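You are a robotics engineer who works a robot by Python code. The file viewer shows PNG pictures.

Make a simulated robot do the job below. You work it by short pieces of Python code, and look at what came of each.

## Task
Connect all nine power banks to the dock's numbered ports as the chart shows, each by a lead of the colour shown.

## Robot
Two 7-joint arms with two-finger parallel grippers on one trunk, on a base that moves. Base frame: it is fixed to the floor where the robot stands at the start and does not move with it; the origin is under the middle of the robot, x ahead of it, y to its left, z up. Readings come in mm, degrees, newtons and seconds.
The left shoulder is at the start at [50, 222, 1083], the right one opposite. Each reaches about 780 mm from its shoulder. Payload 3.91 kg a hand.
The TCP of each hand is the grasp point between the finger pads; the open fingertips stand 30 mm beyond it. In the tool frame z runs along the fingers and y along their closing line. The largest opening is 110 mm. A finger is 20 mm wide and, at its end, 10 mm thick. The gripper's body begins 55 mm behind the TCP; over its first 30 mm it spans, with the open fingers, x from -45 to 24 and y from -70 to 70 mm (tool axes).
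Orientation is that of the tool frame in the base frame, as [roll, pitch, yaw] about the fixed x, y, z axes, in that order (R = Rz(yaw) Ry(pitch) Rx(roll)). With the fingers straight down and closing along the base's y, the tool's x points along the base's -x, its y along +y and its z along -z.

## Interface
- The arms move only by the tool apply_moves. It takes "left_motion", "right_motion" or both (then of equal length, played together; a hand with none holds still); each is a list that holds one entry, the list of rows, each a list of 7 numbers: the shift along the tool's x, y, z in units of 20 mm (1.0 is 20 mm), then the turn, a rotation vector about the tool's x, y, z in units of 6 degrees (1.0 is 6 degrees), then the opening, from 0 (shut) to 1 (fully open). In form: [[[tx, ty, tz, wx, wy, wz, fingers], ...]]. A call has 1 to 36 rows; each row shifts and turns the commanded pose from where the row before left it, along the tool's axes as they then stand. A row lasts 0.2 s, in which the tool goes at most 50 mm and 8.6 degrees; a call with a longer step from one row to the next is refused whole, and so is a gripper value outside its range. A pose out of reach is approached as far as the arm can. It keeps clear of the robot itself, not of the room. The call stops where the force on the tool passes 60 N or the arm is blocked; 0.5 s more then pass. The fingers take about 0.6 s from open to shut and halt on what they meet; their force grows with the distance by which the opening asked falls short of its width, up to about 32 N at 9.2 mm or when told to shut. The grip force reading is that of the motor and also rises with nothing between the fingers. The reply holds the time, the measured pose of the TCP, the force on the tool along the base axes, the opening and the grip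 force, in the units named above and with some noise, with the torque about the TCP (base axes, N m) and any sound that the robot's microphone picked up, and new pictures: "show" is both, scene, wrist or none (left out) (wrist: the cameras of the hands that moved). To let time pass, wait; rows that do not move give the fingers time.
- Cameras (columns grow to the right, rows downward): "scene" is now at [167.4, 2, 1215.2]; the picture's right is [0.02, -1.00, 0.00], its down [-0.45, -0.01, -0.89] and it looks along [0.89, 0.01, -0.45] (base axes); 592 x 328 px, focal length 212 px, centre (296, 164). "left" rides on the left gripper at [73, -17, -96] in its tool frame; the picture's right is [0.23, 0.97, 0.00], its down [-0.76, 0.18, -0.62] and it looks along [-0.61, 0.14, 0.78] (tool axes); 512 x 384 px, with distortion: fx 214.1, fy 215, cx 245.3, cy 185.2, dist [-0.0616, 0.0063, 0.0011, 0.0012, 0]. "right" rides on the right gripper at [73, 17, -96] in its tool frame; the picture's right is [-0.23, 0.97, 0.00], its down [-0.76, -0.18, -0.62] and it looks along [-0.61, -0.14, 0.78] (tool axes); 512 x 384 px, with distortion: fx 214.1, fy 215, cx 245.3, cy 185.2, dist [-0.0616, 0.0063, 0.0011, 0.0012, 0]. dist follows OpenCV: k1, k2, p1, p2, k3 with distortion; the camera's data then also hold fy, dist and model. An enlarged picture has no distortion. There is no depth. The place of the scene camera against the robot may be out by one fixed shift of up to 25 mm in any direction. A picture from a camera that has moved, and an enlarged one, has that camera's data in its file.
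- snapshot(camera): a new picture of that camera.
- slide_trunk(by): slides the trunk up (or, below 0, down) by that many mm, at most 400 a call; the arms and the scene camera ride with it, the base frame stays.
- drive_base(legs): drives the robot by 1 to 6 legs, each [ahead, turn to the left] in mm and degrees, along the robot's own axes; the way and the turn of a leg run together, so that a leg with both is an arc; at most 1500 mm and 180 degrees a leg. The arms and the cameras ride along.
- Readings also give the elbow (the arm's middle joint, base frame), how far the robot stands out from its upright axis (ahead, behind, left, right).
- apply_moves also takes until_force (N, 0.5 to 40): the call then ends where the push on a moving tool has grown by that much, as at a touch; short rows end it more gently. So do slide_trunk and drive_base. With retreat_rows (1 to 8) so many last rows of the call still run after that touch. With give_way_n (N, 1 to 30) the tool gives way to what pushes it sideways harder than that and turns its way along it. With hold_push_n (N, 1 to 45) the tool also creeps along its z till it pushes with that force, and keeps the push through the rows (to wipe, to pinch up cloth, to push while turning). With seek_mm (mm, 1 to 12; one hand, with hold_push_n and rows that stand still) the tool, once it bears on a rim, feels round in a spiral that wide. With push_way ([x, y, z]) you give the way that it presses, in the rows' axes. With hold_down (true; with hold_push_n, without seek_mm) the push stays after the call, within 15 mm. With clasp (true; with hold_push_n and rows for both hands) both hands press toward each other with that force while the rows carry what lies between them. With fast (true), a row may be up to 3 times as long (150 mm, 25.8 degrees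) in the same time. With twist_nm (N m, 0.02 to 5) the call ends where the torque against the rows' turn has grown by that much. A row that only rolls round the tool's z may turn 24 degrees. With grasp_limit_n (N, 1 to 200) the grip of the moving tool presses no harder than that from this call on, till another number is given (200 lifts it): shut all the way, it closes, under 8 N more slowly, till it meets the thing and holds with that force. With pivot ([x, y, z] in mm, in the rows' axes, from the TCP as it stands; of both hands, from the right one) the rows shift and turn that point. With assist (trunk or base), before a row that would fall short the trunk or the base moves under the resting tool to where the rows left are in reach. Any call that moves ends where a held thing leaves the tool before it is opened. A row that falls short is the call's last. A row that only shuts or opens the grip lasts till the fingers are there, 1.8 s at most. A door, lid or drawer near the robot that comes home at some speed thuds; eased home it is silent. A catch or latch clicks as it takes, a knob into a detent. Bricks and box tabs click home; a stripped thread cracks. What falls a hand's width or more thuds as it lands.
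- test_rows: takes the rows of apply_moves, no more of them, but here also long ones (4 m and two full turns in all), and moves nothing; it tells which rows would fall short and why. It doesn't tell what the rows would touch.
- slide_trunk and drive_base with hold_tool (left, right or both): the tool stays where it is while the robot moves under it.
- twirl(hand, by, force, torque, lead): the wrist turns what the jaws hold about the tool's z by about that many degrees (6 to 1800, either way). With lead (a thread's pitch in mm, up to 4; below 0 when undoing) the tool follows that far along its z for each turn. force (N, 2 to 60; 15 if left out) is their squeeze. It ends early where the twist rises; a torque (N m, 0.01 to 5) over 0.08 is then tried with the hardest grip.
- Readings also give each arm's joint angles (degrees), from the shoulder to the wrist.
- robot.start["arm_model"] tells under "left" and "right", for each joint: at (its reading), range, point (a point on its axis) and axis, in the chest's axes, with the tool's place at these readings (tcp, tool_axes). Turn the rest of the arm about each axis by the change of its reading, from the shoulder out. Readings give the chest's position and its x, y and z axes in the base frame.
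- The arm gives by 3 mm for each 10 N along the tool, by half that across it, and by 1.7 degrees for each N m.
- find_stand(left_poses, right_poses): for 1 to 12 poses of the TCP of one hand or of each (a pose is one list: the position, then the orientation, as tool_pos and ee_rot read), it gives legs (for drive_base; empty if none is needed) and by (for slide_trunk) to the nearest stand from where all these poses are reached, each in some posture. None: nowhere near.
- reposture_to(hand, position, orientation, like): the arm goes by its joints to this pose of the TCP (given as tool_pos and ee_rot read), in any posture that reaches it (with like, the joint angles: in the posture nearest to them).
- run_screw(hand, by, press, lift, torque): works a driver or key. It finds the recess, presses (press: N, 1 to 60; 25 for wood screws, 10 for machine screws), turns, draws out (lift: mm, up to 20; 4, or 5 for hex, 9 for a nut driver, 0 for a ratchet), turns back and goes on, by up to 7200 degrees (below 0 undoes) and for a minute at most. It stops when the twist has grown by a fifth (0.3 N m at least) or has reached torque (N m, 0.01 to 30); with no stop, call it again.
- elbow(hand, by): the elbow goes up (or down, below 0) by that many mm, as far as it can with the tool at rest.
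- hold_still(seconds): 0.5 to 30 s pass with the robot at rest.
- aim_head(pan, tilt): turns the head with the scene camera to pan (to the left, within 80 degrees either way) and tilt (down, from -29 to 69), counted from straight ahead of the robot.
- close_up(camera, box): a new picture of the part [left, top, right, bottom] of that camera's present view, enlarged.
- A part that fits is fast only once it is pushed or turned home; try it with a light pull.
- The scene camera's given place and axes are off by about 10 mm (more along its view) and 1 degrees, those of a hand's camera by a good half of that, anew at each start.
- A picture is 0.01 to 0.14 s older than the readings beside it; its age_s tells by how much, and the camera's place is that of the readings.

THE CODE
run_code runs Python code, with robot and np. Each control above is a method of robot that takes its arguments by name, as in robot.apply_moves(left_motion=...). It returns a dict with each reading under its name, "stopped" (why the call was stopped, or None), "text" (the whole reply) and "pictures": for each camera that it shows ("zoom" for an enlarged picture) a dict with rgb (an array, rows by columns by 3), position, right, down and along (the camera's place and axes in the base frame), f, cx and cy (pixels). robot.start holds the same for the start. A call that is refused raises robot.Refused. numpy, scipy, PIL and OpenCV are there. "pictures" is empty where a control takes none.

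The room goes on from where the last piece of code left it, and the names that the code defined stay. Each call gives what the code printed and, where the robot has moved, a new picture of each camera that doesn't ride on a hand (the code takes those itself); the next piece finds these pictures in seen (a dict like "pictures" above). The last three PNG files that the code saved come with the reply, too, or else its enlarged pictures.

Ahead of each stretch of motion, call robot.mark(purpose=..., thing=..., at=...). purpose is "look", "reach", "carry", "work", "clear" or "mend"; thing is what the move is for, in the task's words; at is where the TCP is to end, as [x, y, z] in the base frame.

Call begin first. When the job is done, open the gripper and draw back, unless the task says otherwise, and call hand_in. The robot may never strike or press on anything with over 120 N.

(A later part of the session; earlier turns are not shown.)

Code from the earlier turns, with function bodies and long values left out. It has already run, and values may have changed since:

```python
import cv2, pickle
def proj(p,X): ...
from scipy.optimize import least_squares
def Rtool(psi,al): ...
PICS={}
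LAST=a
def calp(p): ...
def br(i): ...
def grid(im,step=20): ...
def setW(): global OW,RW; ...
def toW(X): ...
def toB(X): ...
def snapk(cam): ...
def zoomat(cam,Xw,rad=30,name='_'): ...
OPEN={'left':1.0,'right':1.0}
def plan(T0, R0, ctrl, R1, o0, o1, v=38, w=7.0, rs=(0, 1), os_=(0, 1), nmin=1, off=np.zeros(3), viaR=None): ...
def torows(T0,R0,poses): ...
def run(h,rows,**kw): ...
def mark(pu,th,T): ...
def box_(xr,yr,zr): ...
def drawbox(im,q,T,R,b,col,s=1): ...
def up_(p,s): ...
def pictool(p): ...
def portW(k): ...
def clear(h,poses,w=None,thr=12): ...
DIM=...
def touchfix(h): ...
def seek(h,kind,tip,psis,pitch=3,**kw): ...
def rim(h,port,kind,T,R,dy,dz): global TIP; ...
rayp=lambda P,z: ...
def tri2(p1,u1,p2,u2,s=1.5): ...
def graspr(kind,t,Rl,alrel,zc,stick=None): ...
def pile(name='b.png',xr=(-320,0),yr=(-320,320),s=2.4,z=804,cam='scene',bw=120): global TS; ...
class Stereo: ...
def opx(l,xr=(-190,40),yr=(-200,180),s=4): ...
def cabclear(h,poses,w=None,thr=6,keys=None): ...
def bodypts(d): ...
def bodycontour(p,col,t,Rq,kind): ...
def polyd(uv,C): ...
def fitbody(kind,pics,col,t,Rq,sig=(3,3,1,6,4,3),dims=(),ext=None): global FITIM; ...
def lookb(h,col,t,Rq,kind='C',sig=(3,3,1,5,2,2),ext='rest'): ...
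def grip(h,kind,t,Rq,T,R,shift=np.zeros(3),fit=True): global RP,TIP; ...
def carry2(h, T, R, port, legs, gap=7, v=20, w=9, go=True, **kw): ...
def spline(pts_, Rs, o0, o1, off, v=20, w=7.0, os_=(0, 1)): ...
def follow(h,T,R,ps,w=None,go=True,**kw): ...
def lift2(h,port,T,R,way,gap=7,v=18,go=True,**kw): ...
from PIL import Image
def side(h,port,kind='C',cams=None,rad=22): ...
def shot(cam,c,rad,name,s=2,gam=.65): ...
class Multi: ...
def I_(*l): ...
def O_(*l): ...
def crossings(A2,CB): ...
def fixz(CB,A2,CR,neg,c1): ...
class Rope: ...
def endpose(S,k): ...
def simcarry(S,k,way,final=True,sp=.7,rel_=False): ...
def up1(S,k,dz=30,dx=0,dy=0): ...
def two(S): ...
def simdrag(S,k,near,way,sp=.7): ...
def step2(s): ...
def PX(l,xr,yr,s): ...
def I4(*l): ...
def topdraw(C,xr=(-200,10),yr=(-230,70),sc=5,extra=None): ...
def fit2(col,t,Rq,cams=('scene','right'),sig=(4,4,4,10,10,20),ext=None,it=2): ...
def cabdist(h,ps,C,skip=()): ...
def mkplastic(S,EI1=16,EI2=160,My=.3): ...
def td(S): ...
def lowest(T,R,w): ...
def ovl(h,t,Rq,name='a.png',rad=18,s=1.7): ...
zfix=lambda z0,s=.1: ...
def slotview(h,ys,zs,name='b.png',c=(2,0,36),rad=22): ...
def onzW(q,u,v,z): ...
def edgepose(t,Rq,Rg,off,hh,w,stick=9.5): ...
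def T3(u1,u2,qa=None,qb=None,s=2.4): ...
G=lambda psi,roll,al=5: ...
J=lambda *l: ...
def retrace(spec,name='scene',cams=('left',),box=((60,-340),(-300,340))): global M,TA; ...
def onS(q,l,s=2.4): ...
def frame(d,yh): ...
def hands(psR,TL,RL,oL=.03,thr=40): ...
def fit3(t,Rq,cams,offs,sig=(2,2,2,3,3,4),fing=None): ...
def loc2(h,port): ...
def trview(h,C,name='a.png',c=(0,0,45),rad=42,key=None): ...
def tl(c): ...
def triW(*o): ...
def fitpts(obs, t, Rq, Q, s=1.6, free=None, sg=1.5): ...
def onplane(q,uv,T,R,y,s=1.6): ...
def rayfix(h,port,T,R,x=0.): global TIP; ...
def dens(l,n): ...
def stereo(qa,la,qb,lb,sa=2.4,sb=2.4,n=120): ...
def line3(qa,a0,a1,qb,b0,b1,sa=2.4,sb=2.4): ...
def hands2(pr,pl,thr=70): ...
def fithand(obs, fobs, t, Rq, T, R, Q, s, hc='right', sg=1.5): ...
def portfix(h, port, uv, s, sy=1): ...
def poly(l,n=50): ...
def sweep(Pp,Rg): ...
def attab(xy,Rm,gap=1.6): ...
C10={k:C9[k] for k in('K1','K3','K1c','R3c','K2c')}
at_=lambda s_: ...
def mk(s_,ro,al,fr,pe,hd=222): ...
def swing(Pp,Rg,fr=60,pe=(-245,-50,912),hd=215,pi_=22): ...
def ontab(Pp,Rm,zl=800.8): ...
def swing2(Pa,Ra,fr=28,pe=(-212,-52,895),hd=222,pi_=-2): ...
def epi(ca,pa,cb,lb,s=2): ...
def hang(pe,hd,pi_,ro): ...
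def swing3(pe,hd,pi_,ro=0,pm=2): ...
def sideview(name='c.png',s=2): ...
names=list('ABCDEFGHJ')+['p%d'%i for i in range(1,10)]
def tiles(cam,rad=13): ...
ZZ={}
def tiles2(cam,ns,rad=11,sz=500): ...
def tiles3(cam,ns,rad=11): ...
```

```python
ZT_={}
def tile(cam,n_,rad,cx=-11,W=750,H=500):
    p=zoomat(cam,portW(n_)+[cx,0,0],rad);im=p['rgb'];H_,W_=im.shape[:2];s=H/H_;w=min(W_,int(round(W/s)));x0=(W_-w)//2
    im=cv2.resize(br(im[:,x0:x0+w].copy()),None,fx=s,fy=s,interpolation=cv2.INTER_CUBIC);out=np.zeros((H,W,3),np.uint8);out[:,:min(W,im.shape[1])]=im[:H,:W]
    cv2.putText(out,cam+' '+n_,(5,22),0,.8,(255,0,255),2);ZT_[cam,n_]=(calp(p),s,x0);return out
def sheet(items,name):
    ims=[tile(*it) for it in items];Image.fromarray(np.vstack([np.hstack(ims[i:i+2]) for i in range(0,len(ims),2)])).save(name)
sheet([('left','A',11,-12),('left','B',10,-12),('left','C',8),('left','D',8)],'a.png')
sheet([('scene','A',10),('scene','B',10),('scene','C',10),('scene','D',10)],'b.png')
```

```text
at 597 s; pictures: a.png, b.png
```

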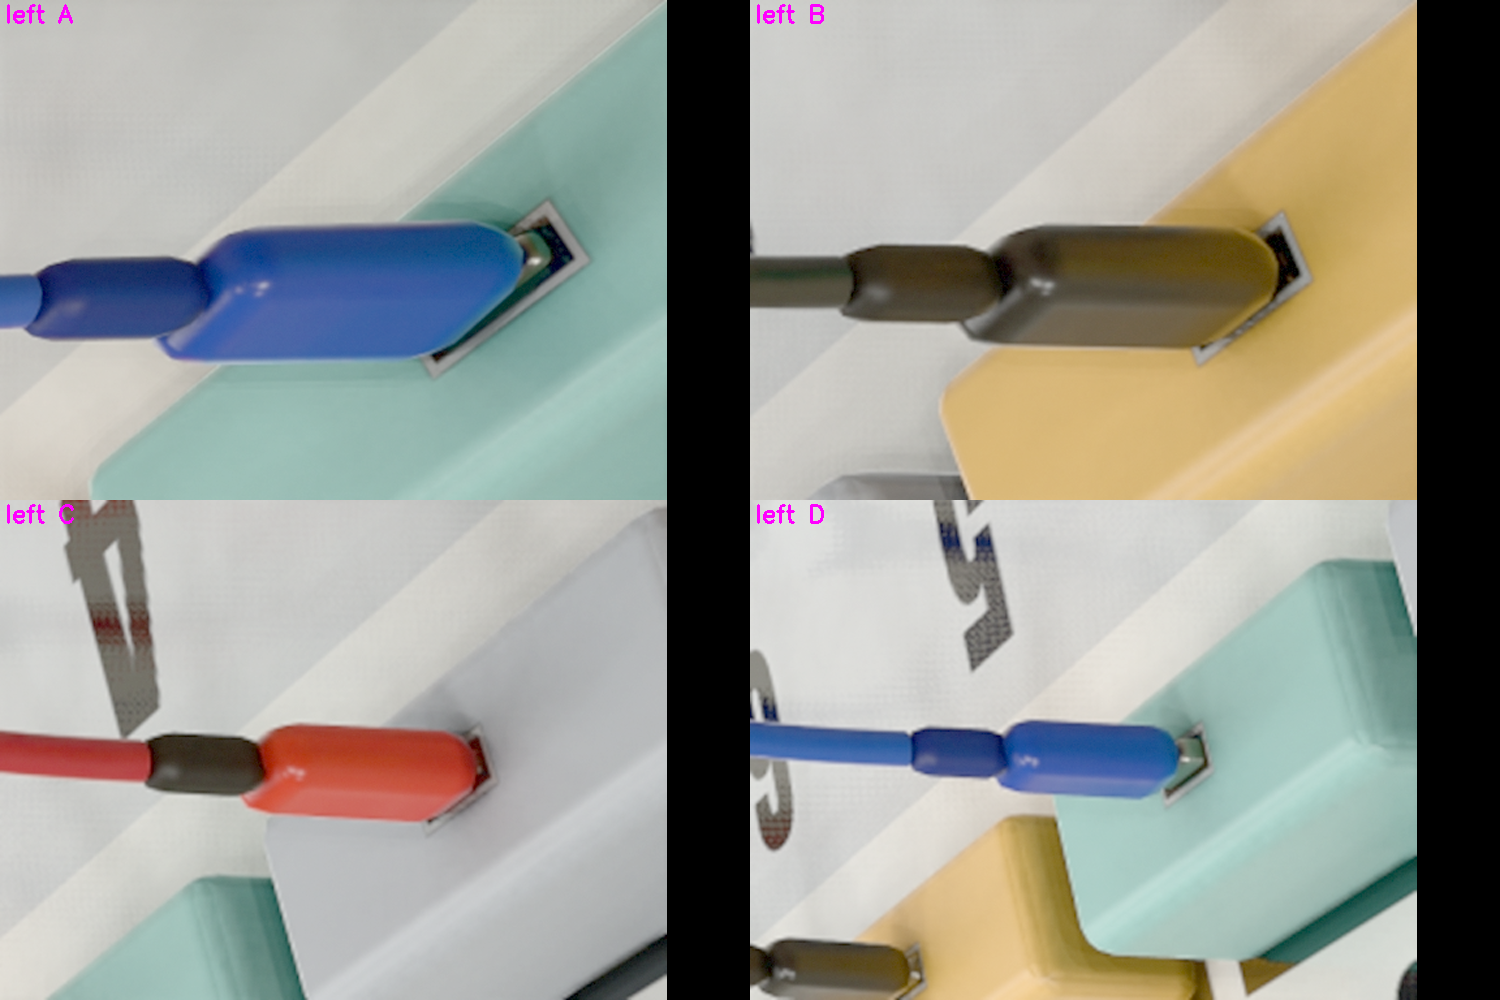

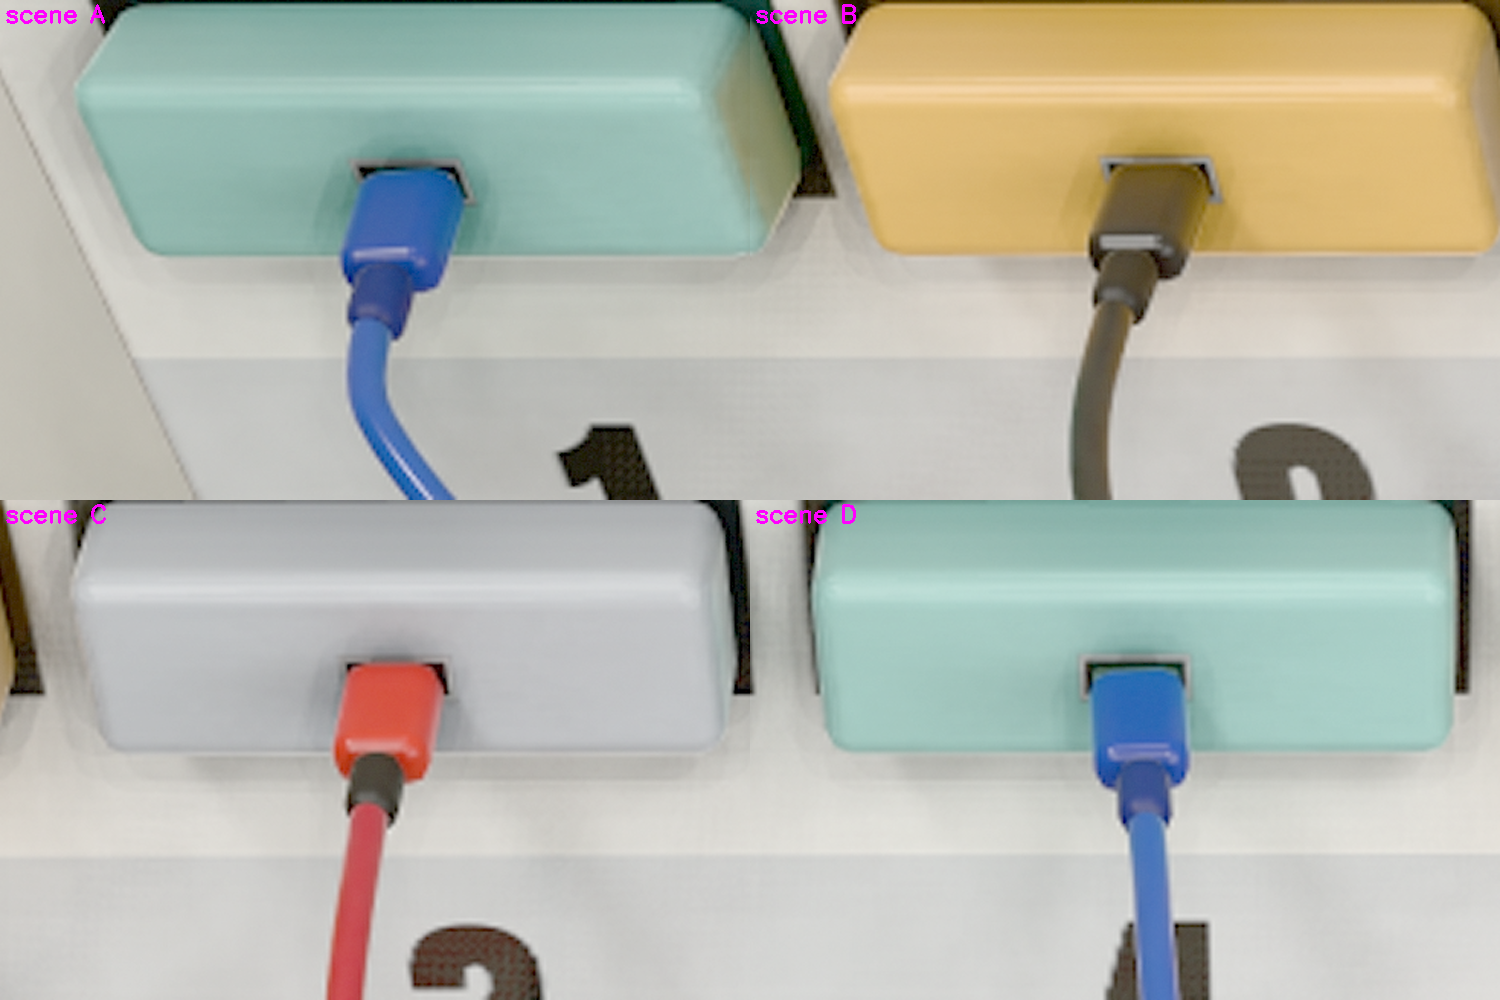

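```python
def depth(n_,M,fw=5.3,fh=2.35,x0=-22):
    P_=portW(n_)
    def pr_(cam,X):
        q,s,xo=ZT_[cam,n_];return (proj(q,toB(X))[0]+.5-[xo,0])*s-.5
    off={}
    for cam,(fr,re) in M.items():
        d=np.array([np.array(uv)%[750,500]-pr_(cam,P_+[0,a*fw,b*fh]) for (a,b),uv in fr]);off[cam]=d.mean(0);sp=np.abs(d-d.mean(0)).max()
    r_=least_squares(lambda x:np.concatenate([pr_(cam,P_+x)+off[cam]-np.array(re)%[750,500] for cam,(fr,re) in M.items()]),[x0,0,0])
    print(n_,r_.x.round(2),'res',r_.fun.round(1),'frame spread',round(sp,1))
L=[(1,-1),(1,1),(-1,1)];S=[(1,1),(-1,1),(-1,-1)]
depth('A',{'left':(list(zip(L,[(551,198),(592,260),(436,379)])),(35,299)),'scene':(list(zip(S,[(351,159),(461,159),(476,205)])),(373,322))})
depth('B',{'left':(list(zip(L,[(1283,209),(1314,279),(1200,366)])),(847,282)),'scene':(list(zip(S,[(1100,156),(1213,156),(1223,202)])),(1117,305))})
depth('C',{'left':(list(zip(L,[(481,721),(497,780),(429,836)])),(148,764)),'scene':(list(zip(S,[(341,656),(451,656),(456,701)])),(371,808))})
depth('D',{'left':(list(zip(L,[(1203,723),(1214,766),(1169,807)])),(912,750)),'scene':(list(zip(S,[(1080,656),(1191,656),(1192,701)])),(1146,813))})
sheet([('left','p1',15,-13),('left','p2',13,-13),('left','p3',11,-13),('left','p5',11,-13)],'a.png')
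sheet([('scene','p1',13,-13),('scene','p2',13,-13),('scene','p3',13,-13),('scene','p5',13,-13)],'b.png')
```

```text
A [-21.94  -2.32  -1.78] res [ 1.7  2.5 -0.6  4.7] frame spread 2.0
B [-21.71  -0.38  -0.23] res [ 1.   1.6 -0.3  3. ] frame spread 2.0
C [-21.9   -0.02  -0.36] res [ 0.9  1.4 -0.2  2.1] frame spread 1.3
D [-23.31  -1.52  -0.31] res [ 2.6  4.3 -0.4  5.2] frame spread 1.3
at 597 s; pictures: a.png, b.png
```

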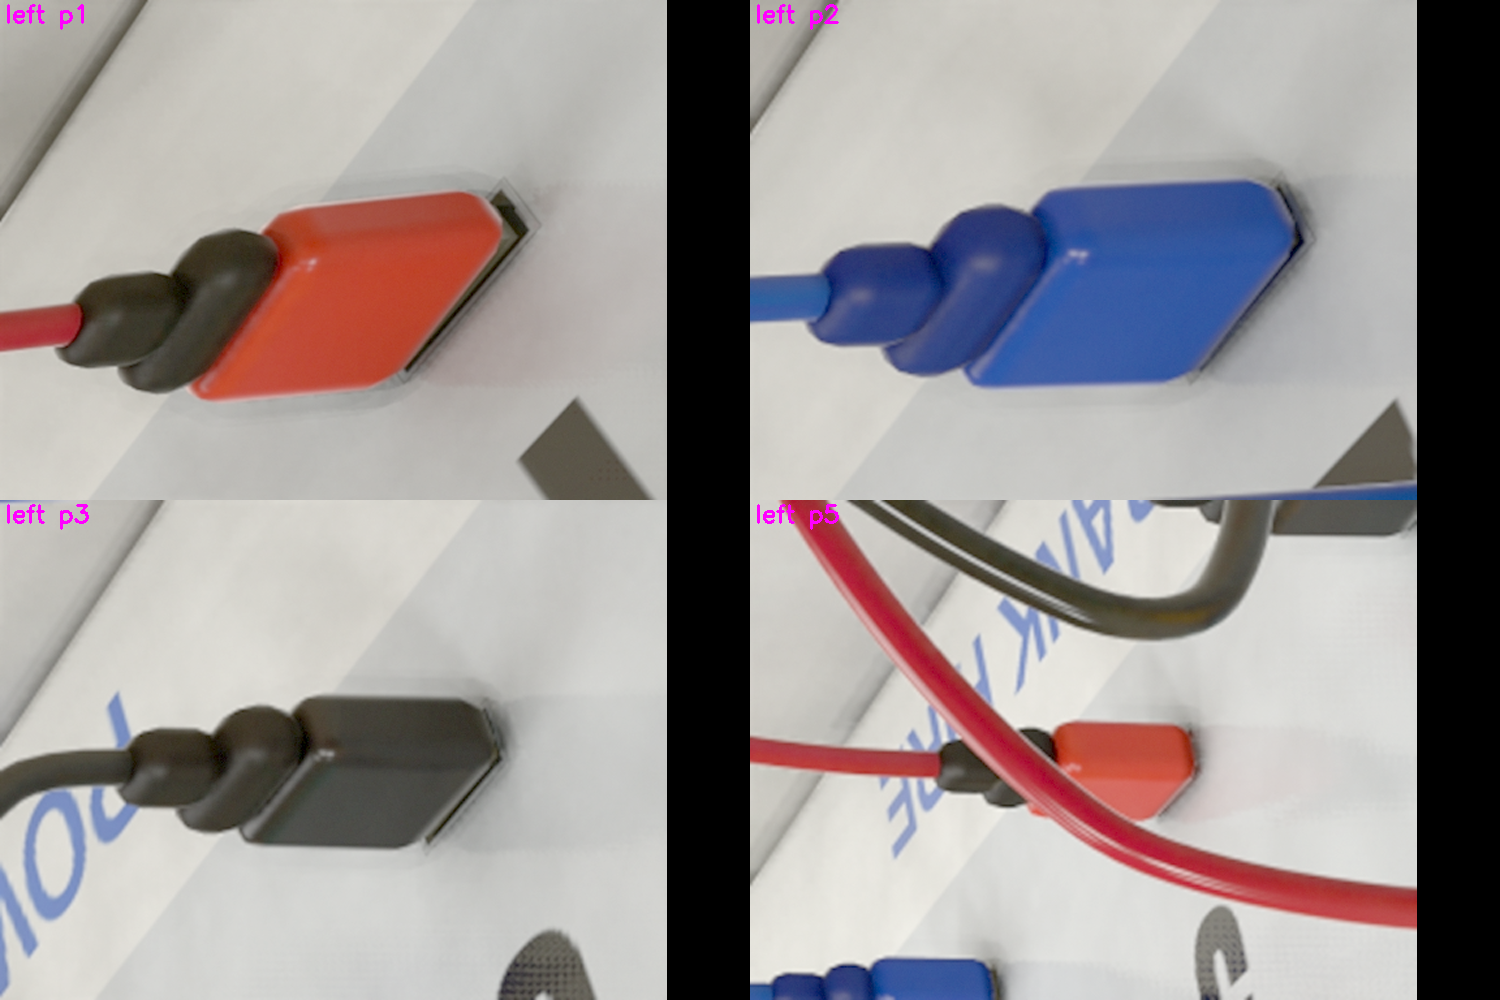

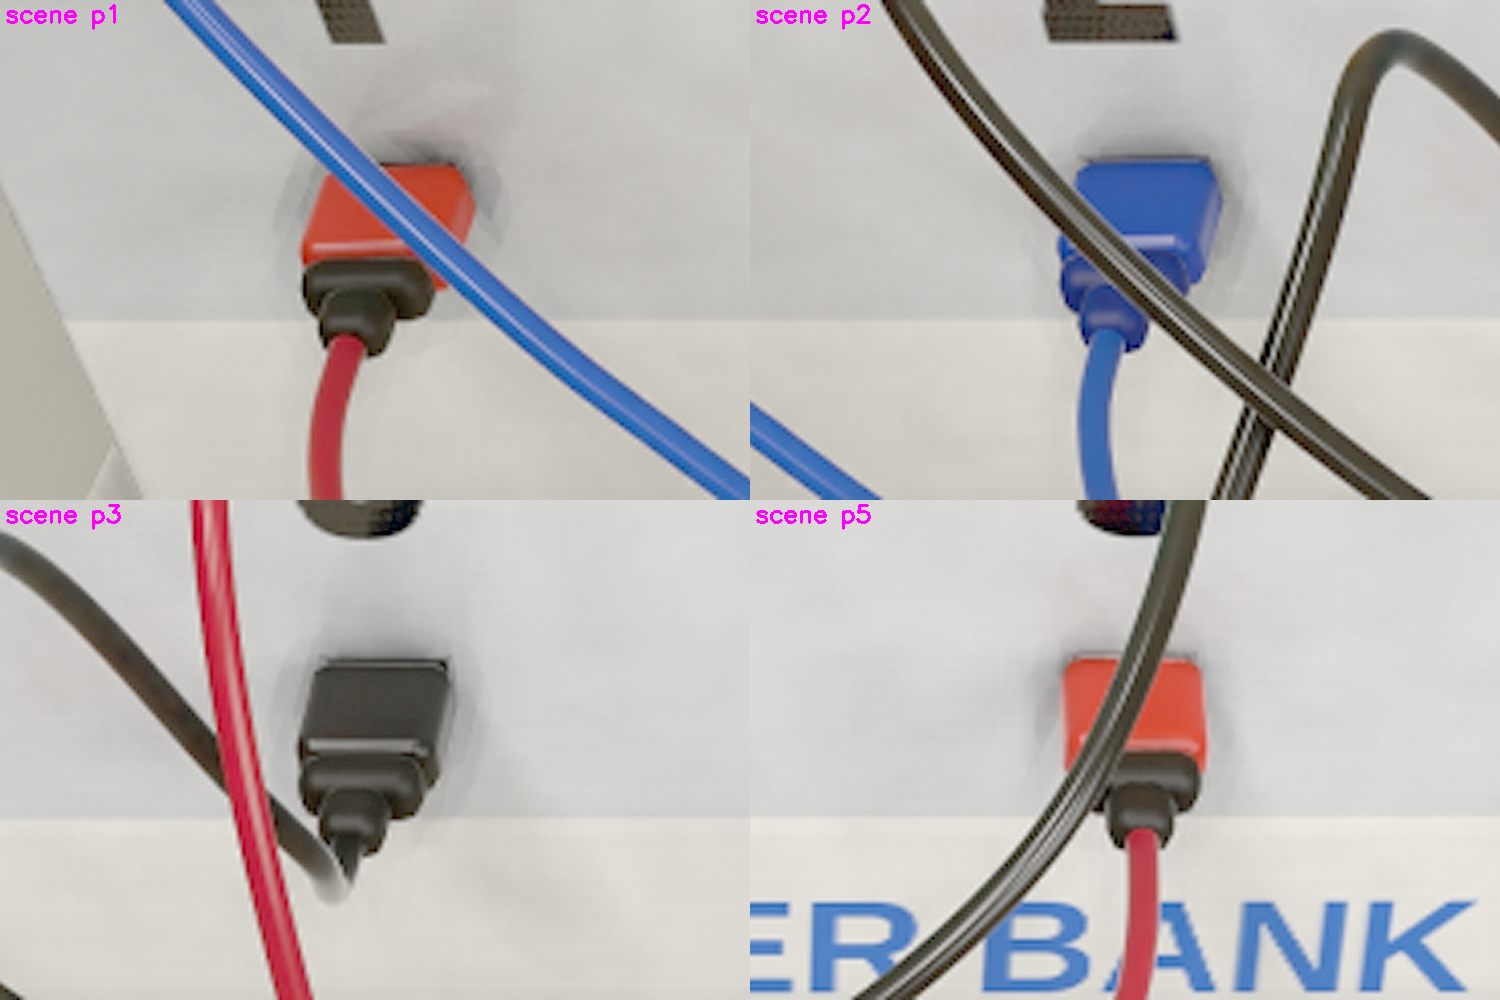

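```python
kw=dict(fw=7.2,fh=3.4,x0=-27)
depth('p1',{'left':(list(zip(L,[(504,176),(543,228),(405,383)])),(72,326)),'scene':([((-1,1),(461,155))],(349,343))},**kw)
depth('p2',{'left':(list(zip(L,[(1281,170),(1316,236),(1192,385)])),(821,297)),'scene':(list(zip(S,[(1082,153),(1214,153)])),(1106,338))},**kw)
depth('p3',{'left':(list(zip(L,[(489,697),(509,757),(426,857)])),(125,766)),'scene':(list(zip(S,[(320,654),(452,654)])),(350,840))},**kw)
sheet([('right','C',12),('right','D',10),('right','E',10),('right','J',10)],'a.png')
sheet([('left','E',8),('scene','E',10),('scene','J',10),('scene','G',10)],'b.png')
```

```text
p1 [-28.08  -1.74   0.33] res [-1.  -1.1  0.4 -1.9] frame spread 0.0
p2 [-27.49  -0.21   0.54] res [-1.8 -2.1  0.8 -4. ] frame spread 0.9
p3 [-27.69   1.34  -0.15] res [ 0.7  0.8 -0.3  1.3] frame spread 0.9
at 597 s; pictures: a.png, b.png
```

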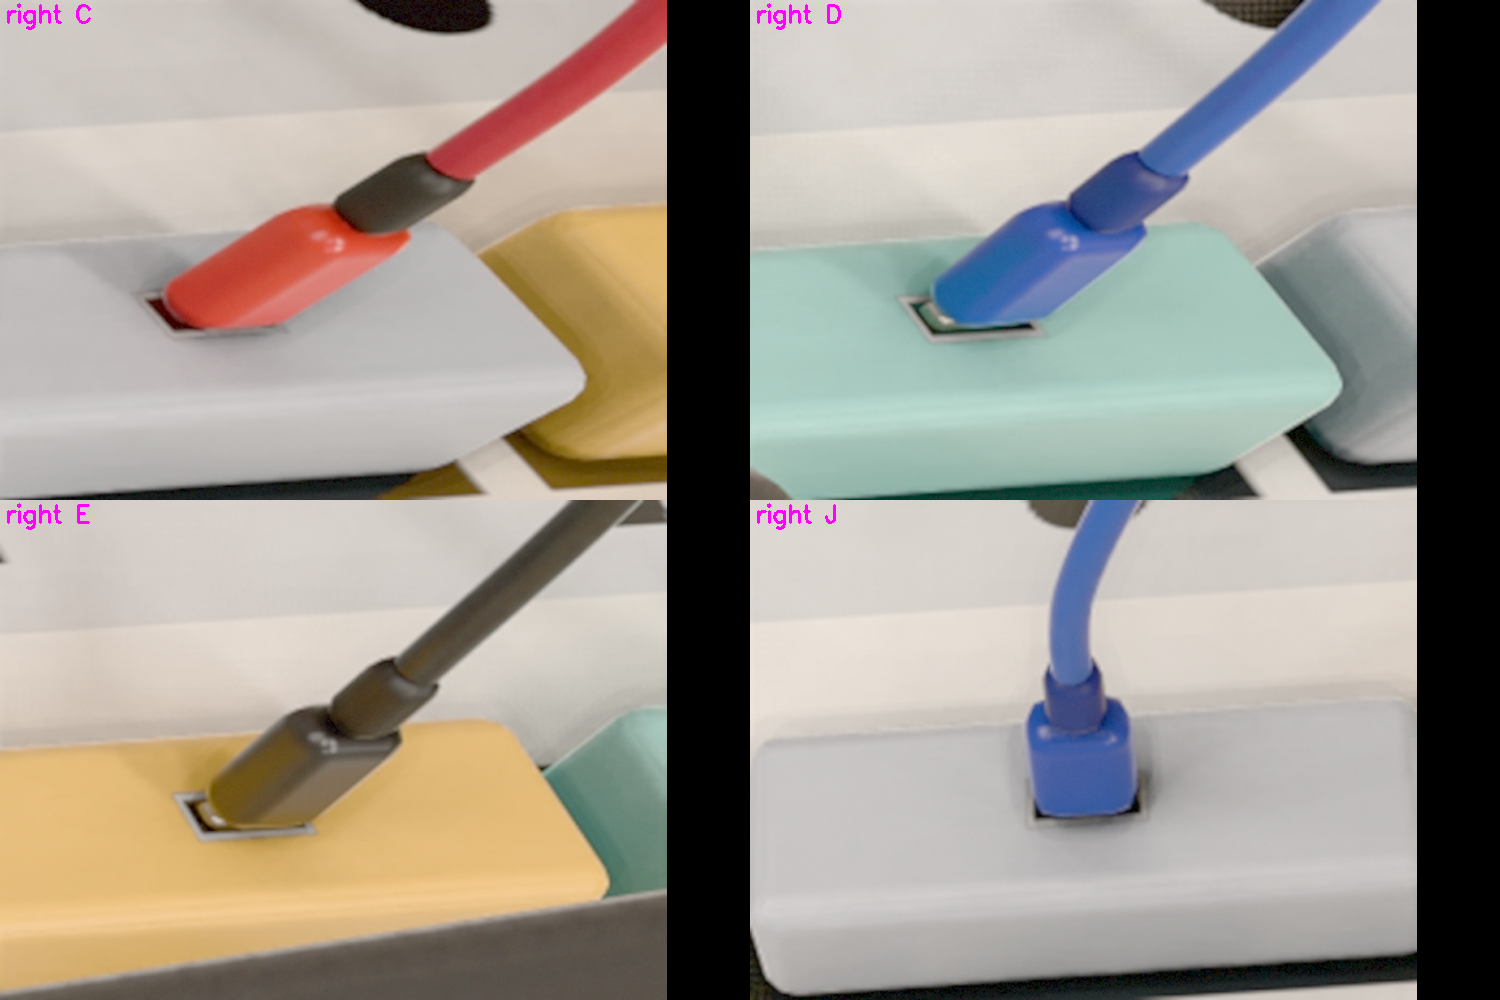

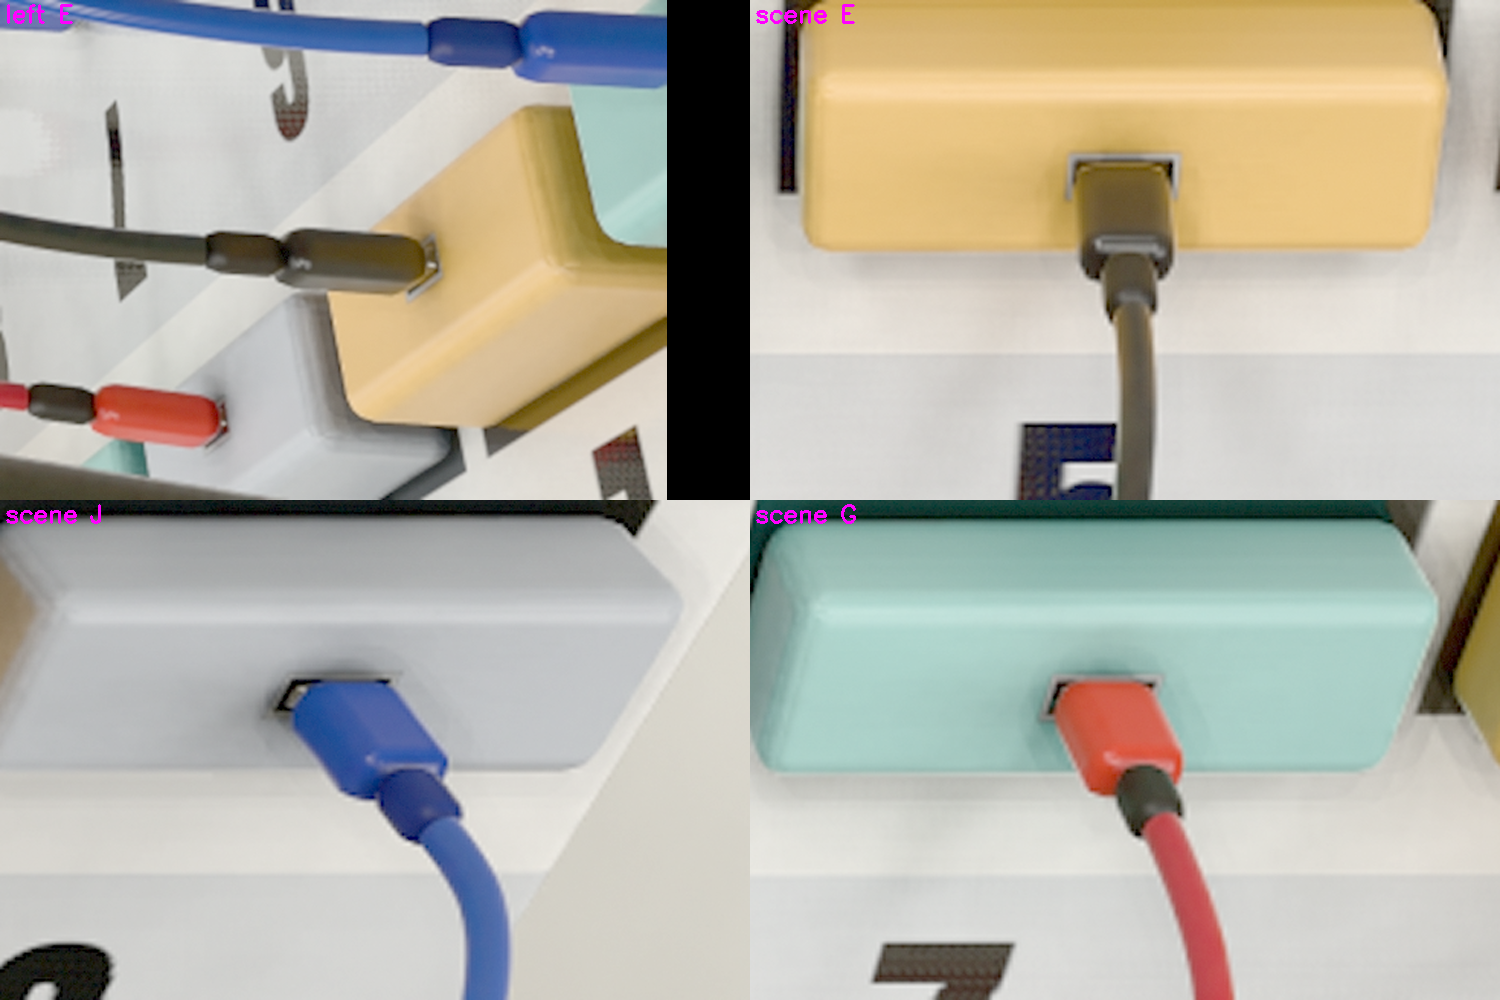

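```python
Rr=[(-1,-1),(-1,1),(1,1)]
depth('C',{'left':(list(zip(L,[(481,721),(497,780),(429,836)])),(148,764)),'scene':(list(zip(S,[(341,656),(451,656),(456,701)])),(371,809)),'right':(list(zip(Rr,[(135,294),(175,337),(289,331)])),(450,167))})
depth('D',{'left':(list(zip(L,[(1203,723),(1214,766),(1169,807)])),(912,750)),'scene':(list(zip(S,[(1080,656),(1191,656),(1192,701)])),(1146,818)),'right':(list(zip(Rr,[(897,297),(931,342),(1046,335)])),(1164,163))})
depth('E',{'left':(list(zip(L,[(435,233),(442,271),(408,303)])),(207,250)),'scene':(list(zip(S,[(1068,153),(1181,153),(1179,198)])),(1131,310)),'right':(list(zip(Rr,[(172,794),(200,840),(317,833)])),(416,671))})
depth('J',{'scene':([((1,1),(291,674)),((-1,1),(403,674)),((1,-1),(263,718))],(441,827)),'right':(list(zip(Rr,[(1028,780),(1029,827),(1147,819)])),(1071,671))})
```

```text
C [-21.95  -0.    -0.49] res [-0.2 -0.2 -0.2  2.6  0.   2.9] frame spread 1.0
D [-23.44  -1.53  -0.65] res [ 0.5  0.9 -0.3  4.1  0.   3. ] frame spread 1.2
E [-22.65   0.87  -0.32] res [-0.5  0.1 -0.6  1.3 -0.3  1.5] frame spread 1.7
J [-22.74   0.16   0.09] res [-0.1  1.8 -0.   1.7] frame spread 0.4
at 597 s; pictures: none, as the robot has not moved
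```

```python
h='right';T,R=pictool(snapk(h))
def gp(port,dep,dy=0,dz=0):
    return graspr('C',portW(port)+[dep,dy,dz],np.eye(3),20,-7.6,10.3)
Tg,Rg=gp('D',4.8,-.4,-.2);z=Rg[:,2];Tp=Tg-z*20;print(Tg,Rg.T@(portW('D')+[4.8,0,0]-Tg))
ps=spline([T,(-130,-60,1032),Tg-z*52+[-10,-10,0],Tp],[R,Rtool(4,18),Rg,Rg],.5,[.5,.3,.22,.2],np.zeros(3),v=30,w=6)
clear(h,ps+[(Tg,Rg,.18)]);cabdist(h,ps+[(Tg,Rg,.18)],C10);TL,RL=pictool(snapk('left'));hands(ps,TL,RL,.5,80)
Te,Re_=gp('E',5.5);Tj,Rj=gp('J',5.5)
print(robot.test_rows(right_motion=[torows(T,R,ps+[(Tg,Rg,.18),(Te,Re_,.18),(Tj,Rj,.18)])])['text'],len(ps))
```

```text
[-41.18  71.49 968.64] [-20.01   0.4   32.62]
clearance {('fing', 'banks'): (5.5, 14), ('fing', 'D'): (4.5, 14)} of 15
cables {}
hands {}
every row is in reach 14
at 597 s; pictures: scene
```

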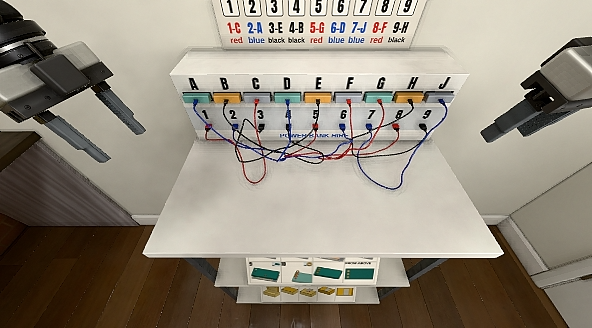

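```python
THING='blue plug in bank D';port='D';P=portW(port)
mark('reach',THING,Tg)
a=follow(h,T,R,ps)
def pre(port,name='a.png'):
    P=portW(port);T,R=pictool(snapk(h));p=zoomat(h,P+[-10,0,0],16);q=calp(p);im=br(up_(p,2))
    drawbox(im,q,P,np.eye(3),box_((0,0),(-5.3,5.3),(-2.35,2.35)),(255,0,255),2);Image.fromarray(grid(im)).save(name)
    print('pred outer top corners -y,+y',[((proj(q,toB(P+[0,a,2.35]))[0]+.5)*2-.5).round() for a in(-5.3,5.3)]);return q
def lside(port,name='b.png',cam='left'):
    P=portW(port);T,R=pictool(snapk(h));p=zoomat(cam,P+[-12,0,8],22);q=calp(p);im=br(up_(p,2));Image.fromarray(grid(im)).save(name)
    f=lambda X:((proj(q,toB(X))[0]+.5)*2-.5).round(0);w_=LAST[h+'_grip_width']/2+1
    print('frame (+y,+z)',f(P+[0,5.3,2.35]),'finger front/rear outer',f(T+R@[-9.4,w_+9,30]),f(T+R@[9.4,w_+9,30]),'per mm',[((proj(q,toB(P+d))[0]-proj(q,toB(P))[0])*2).round(1) for d in np.eye(3)]);return q
lside(port);qp=pre(port)
```

```text
clearance {} of 14
right t=600.4 TCP [-50.6  69.3 984.9] psi -0.0 al 19.9 roll 0.1 F [-0.1  0.2  0.4] grip 21.8 0.1 q [104, -2, -111, 64, -86, 68, -112] | 
frame (+y,+z) [707. 288.] finger front/rear outer [604. 401.] [303. 297.] per mm [array([15.2,  0.7]), array([ 6.2, -4.7]), array([ 3.3, 13.4])]
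pred outer top corners -y,+y [array([455., 570.]), array([660., 528.])]
at 600 s; pictures: scene, b.png, a.png
```

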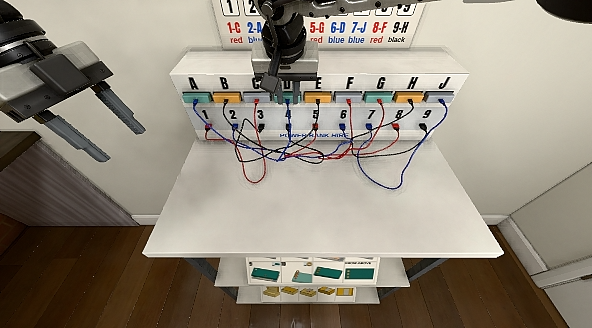

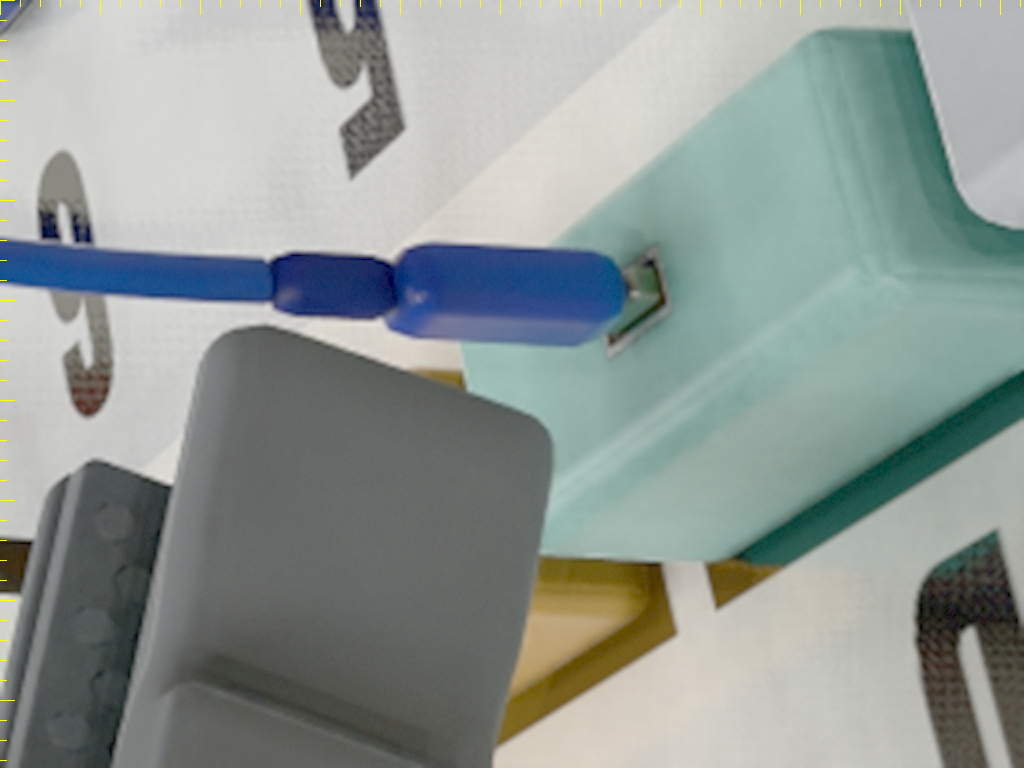

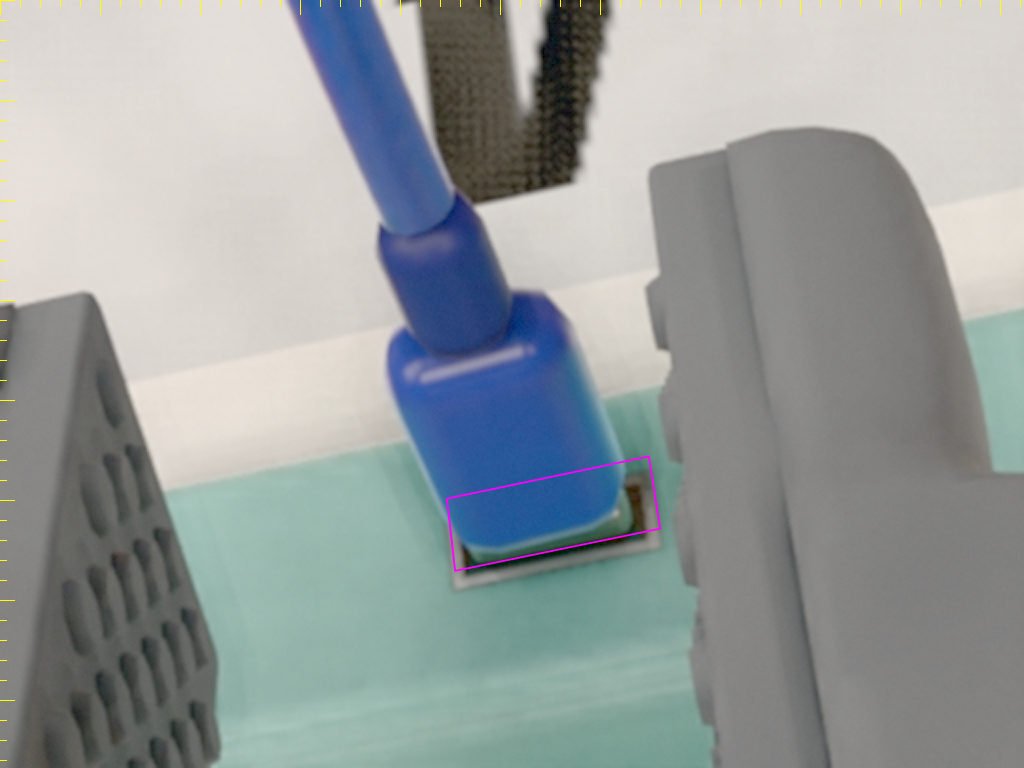

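```python
T,R=pictool(snapk(h));corr=np.array([-.4,-.1,-1.1]);T=T+corr;print(T-Tp)
ps=plan(T,R,[Tg-Rg[:,2]*10,Tg],Rg,.2,.15,v=9,w=5)
a=follow(h,T,R,ps);T,R=pictool(snapk(h));T=T+corr;print(T-Tg)
lside(port);qp=pre(port)
```

```text
[-2.02 -2.42 -3.15]
clearance {('fing', 'banks'): (5.5, 2), ('fing', 'D'): (2.9, 2)} of 3
right t=601.7 TCP [-41.2  71.8 968.3] psi -0.0 al 20.2 roll -0.1 F [-0.4 -0.3 -0.3] grip 16.4 0.0 q [101, -4, -112, 60, -87, 67, -114] | 
[-0.43  1.32  0.17]
frame (+y,+z) [706. 289.] finger front/rear outer [693. 187.] [396.  87.] per mm [array([15.2,  0.7]), array([ 6.2, -4.7]), array([ 3.3, 13.4])]
pred outer top corners -y,+y [array([458., 563.]), array([662., 523.])]
at 602 s; pictures: scene, b.png, a.png
```

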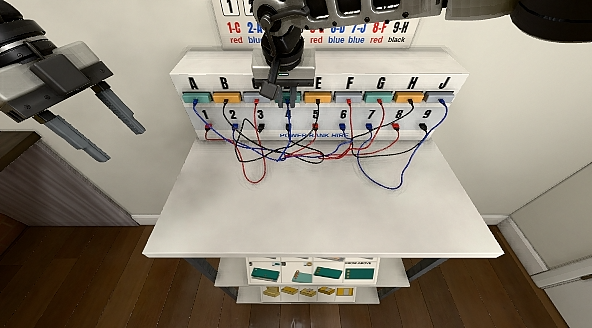

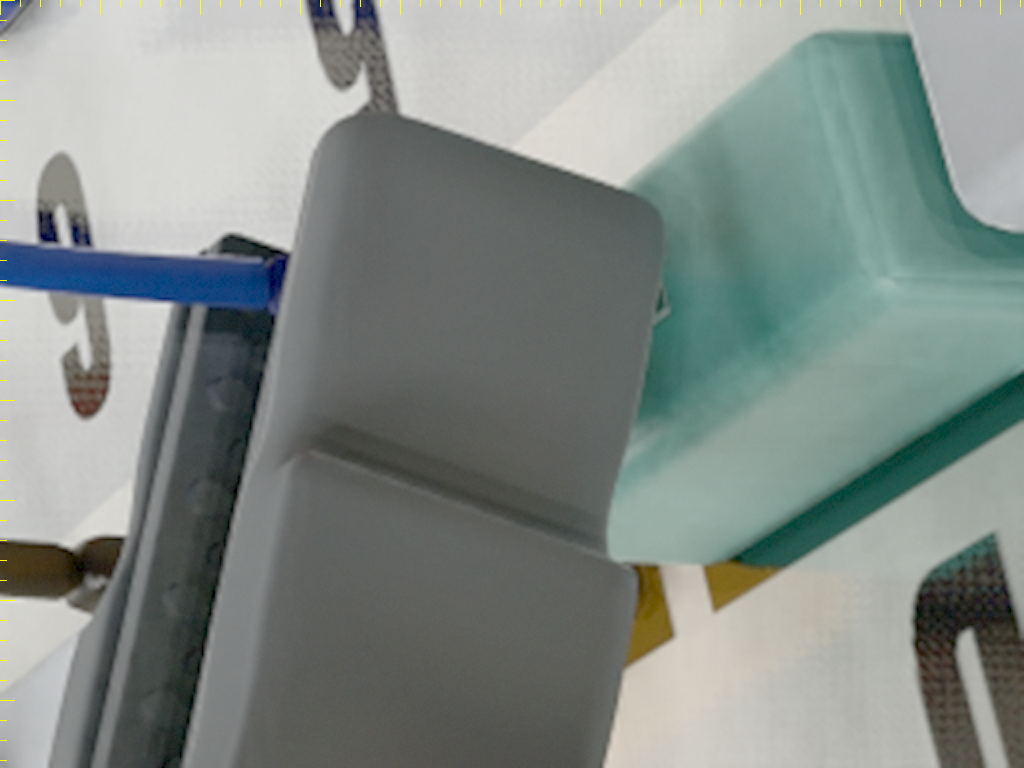

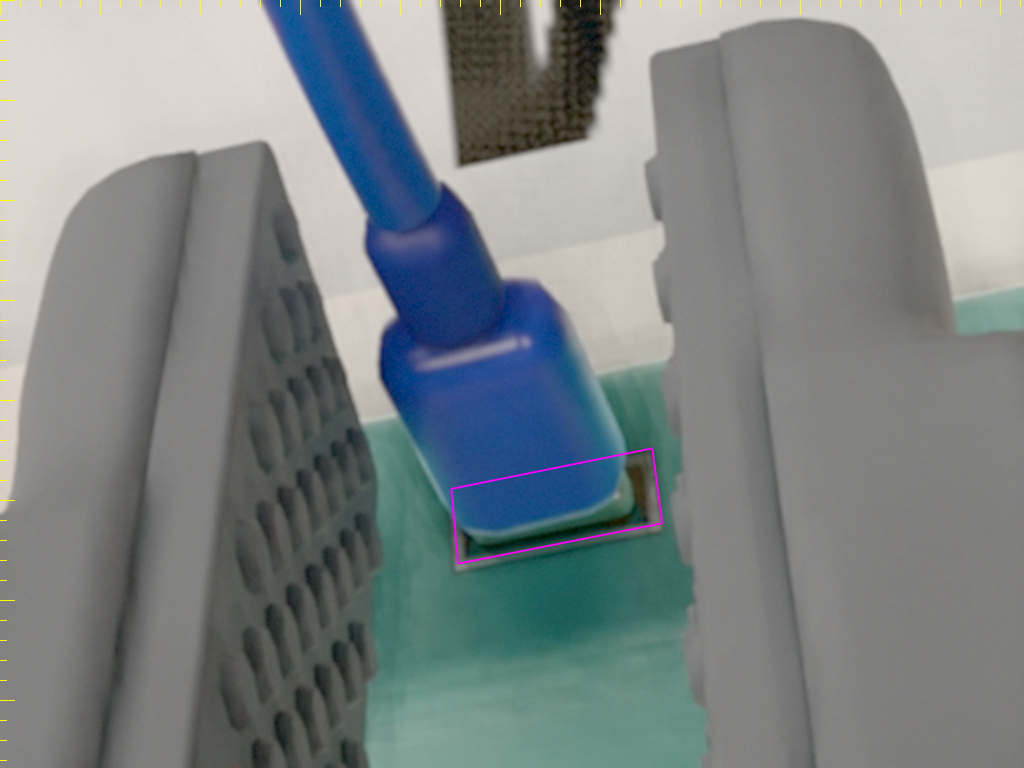

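```python
def rawT(): return toW(np.array(LAST[h+'_tool_pos']))
def press(port,T,R,sh,uf=14,L=9):
    T1=T+sh;mark('work',THING,T1+[1.5,0,0])
    run(h,torows(T,R,[(T1,R,OPEN[h]*.8),(T1,R,0)]));r0=rawT()
    a=run(h,torows(T1,R,[(T1+[L*(i+1)/4,0,0],R,0) for i in range(4)]),until_force=uf);print('went',rawT()-r0)
    return a
a=press(port,T,R,np.array([0,-1.0,0]))
lside(port);qp=pre(port)
```

```text
right t=602.5 TCP [-41.5  72.7 968.9] psi 0.1 al 20.1 roll -0.1 F [-1.   1.4 -0.5] grip 8.1 32.0 q [101, -4, -112, 60, -87, 67, -114] | 
right t=603.5 TCP [-38.7  72.4 969. ] psi -0.0 al 19.1 roll -0.1 F [-13.8  -1.8  -0.8] grip 8.0 32.3 q [101, -5, -112, 58, -86, 68, -116] | 
went [ 2.76 -0.29  0.1 ]
frame (+y,+z) [712. 282.] finger front/rear outer [723. 196.] [426. 101.] per mm [array([15.2,  0.7]), array([ 6.2, -4.7]), array([ 3.3, 13.4])]
pred outer top corners -y,+y [array([458., 567.]), array([662., 527.])]
at 603 s; pictures: scene, b.png, a.png
```

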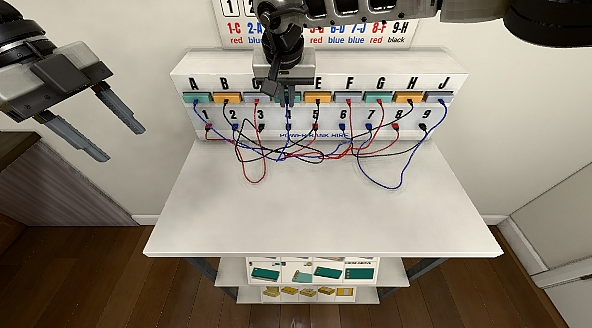

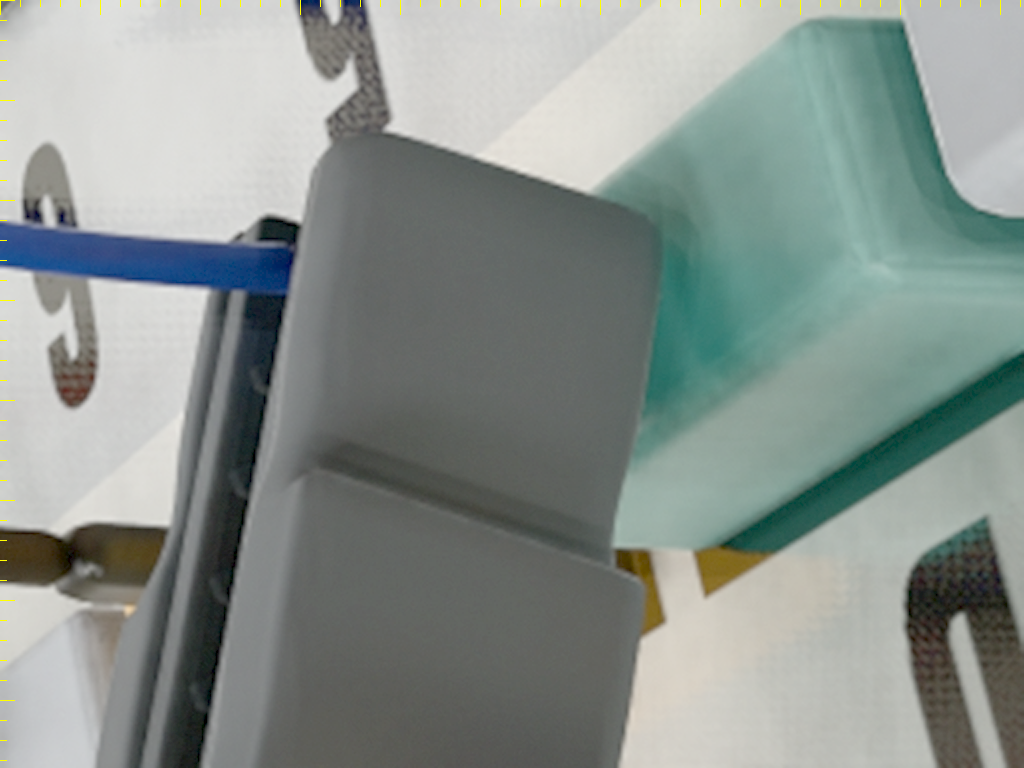

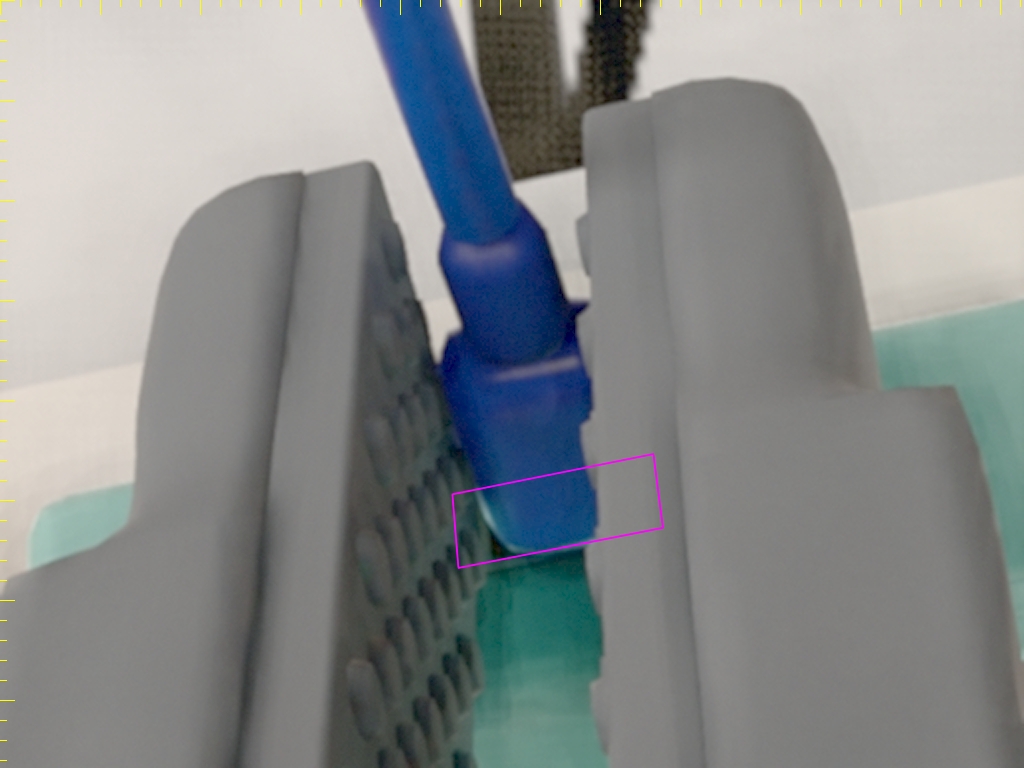

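```python
def letgo(T,R,o=.19):
    f=-(RW.T@np.array(LAST[h+'_force']))[0];d=max(0,(f-1.5)/2.2);z=R[:,2]
    # T is the commanded pose; the first row takes the load off
    T0=T-[d,0,0];return [(T0,R,0),(T0,R,o*.8),(T0-z*7+[-1.5,0,0],R,o),(T0-z*22+[-2,0,0],R,o)]
Tm,Rm=pictool(snapk(h));f=-(RW.T@np.array(LAST[h+'_force']))[0]
T=Tm+[f/2.2,0,0]+[0,0,-.4];R=Rg
ps=letgo(T,R)
port='E';P=portW(port);Tg,Rg=gp(port,5.5,.3,-.1);Tp=Tg-Rg[:,2]*20
ps+=spline([ps[-1][0],(ps[-1][0]+Tp)/2-Rg[:,2]*9,Tp],[R,Rg,Rg],.19,.2,np.zeros(3),v=20)
THING='black plug in bank E';mark('reach',THING,Tg)
a=follow(h,T,R,ps,9)
sheet([('left','D',8),('scene','D',10)],'c.png')
lside(port);qp=pre(port)
```

```text
clearance {('fing', 'banks'): (1.3, 0), ('fing', 'D'): (-1.9, 0)} of 8
right t=605.6 TCP [-48.   -2.1 986. ] psi 0.0 al 20.2 roll 0.0 F [0.7 0.2 0.5] grip 21.1 0.0 q [107, 10, -114, 76, -87, 66, -114] | 
frame (+y,+z) [697. 291.] finger front/rear outer [644. 429.] [354. 320.] per mm [array([14.8,  0.8]), array([ 5.2, -3.9]), array([ 2.7, 13.6])]
pred outer top corners -y,+y [array([454., 572.]), array([657., 530.])]
at 606 s; pictures: scene, c.png, b.png, a.png
```

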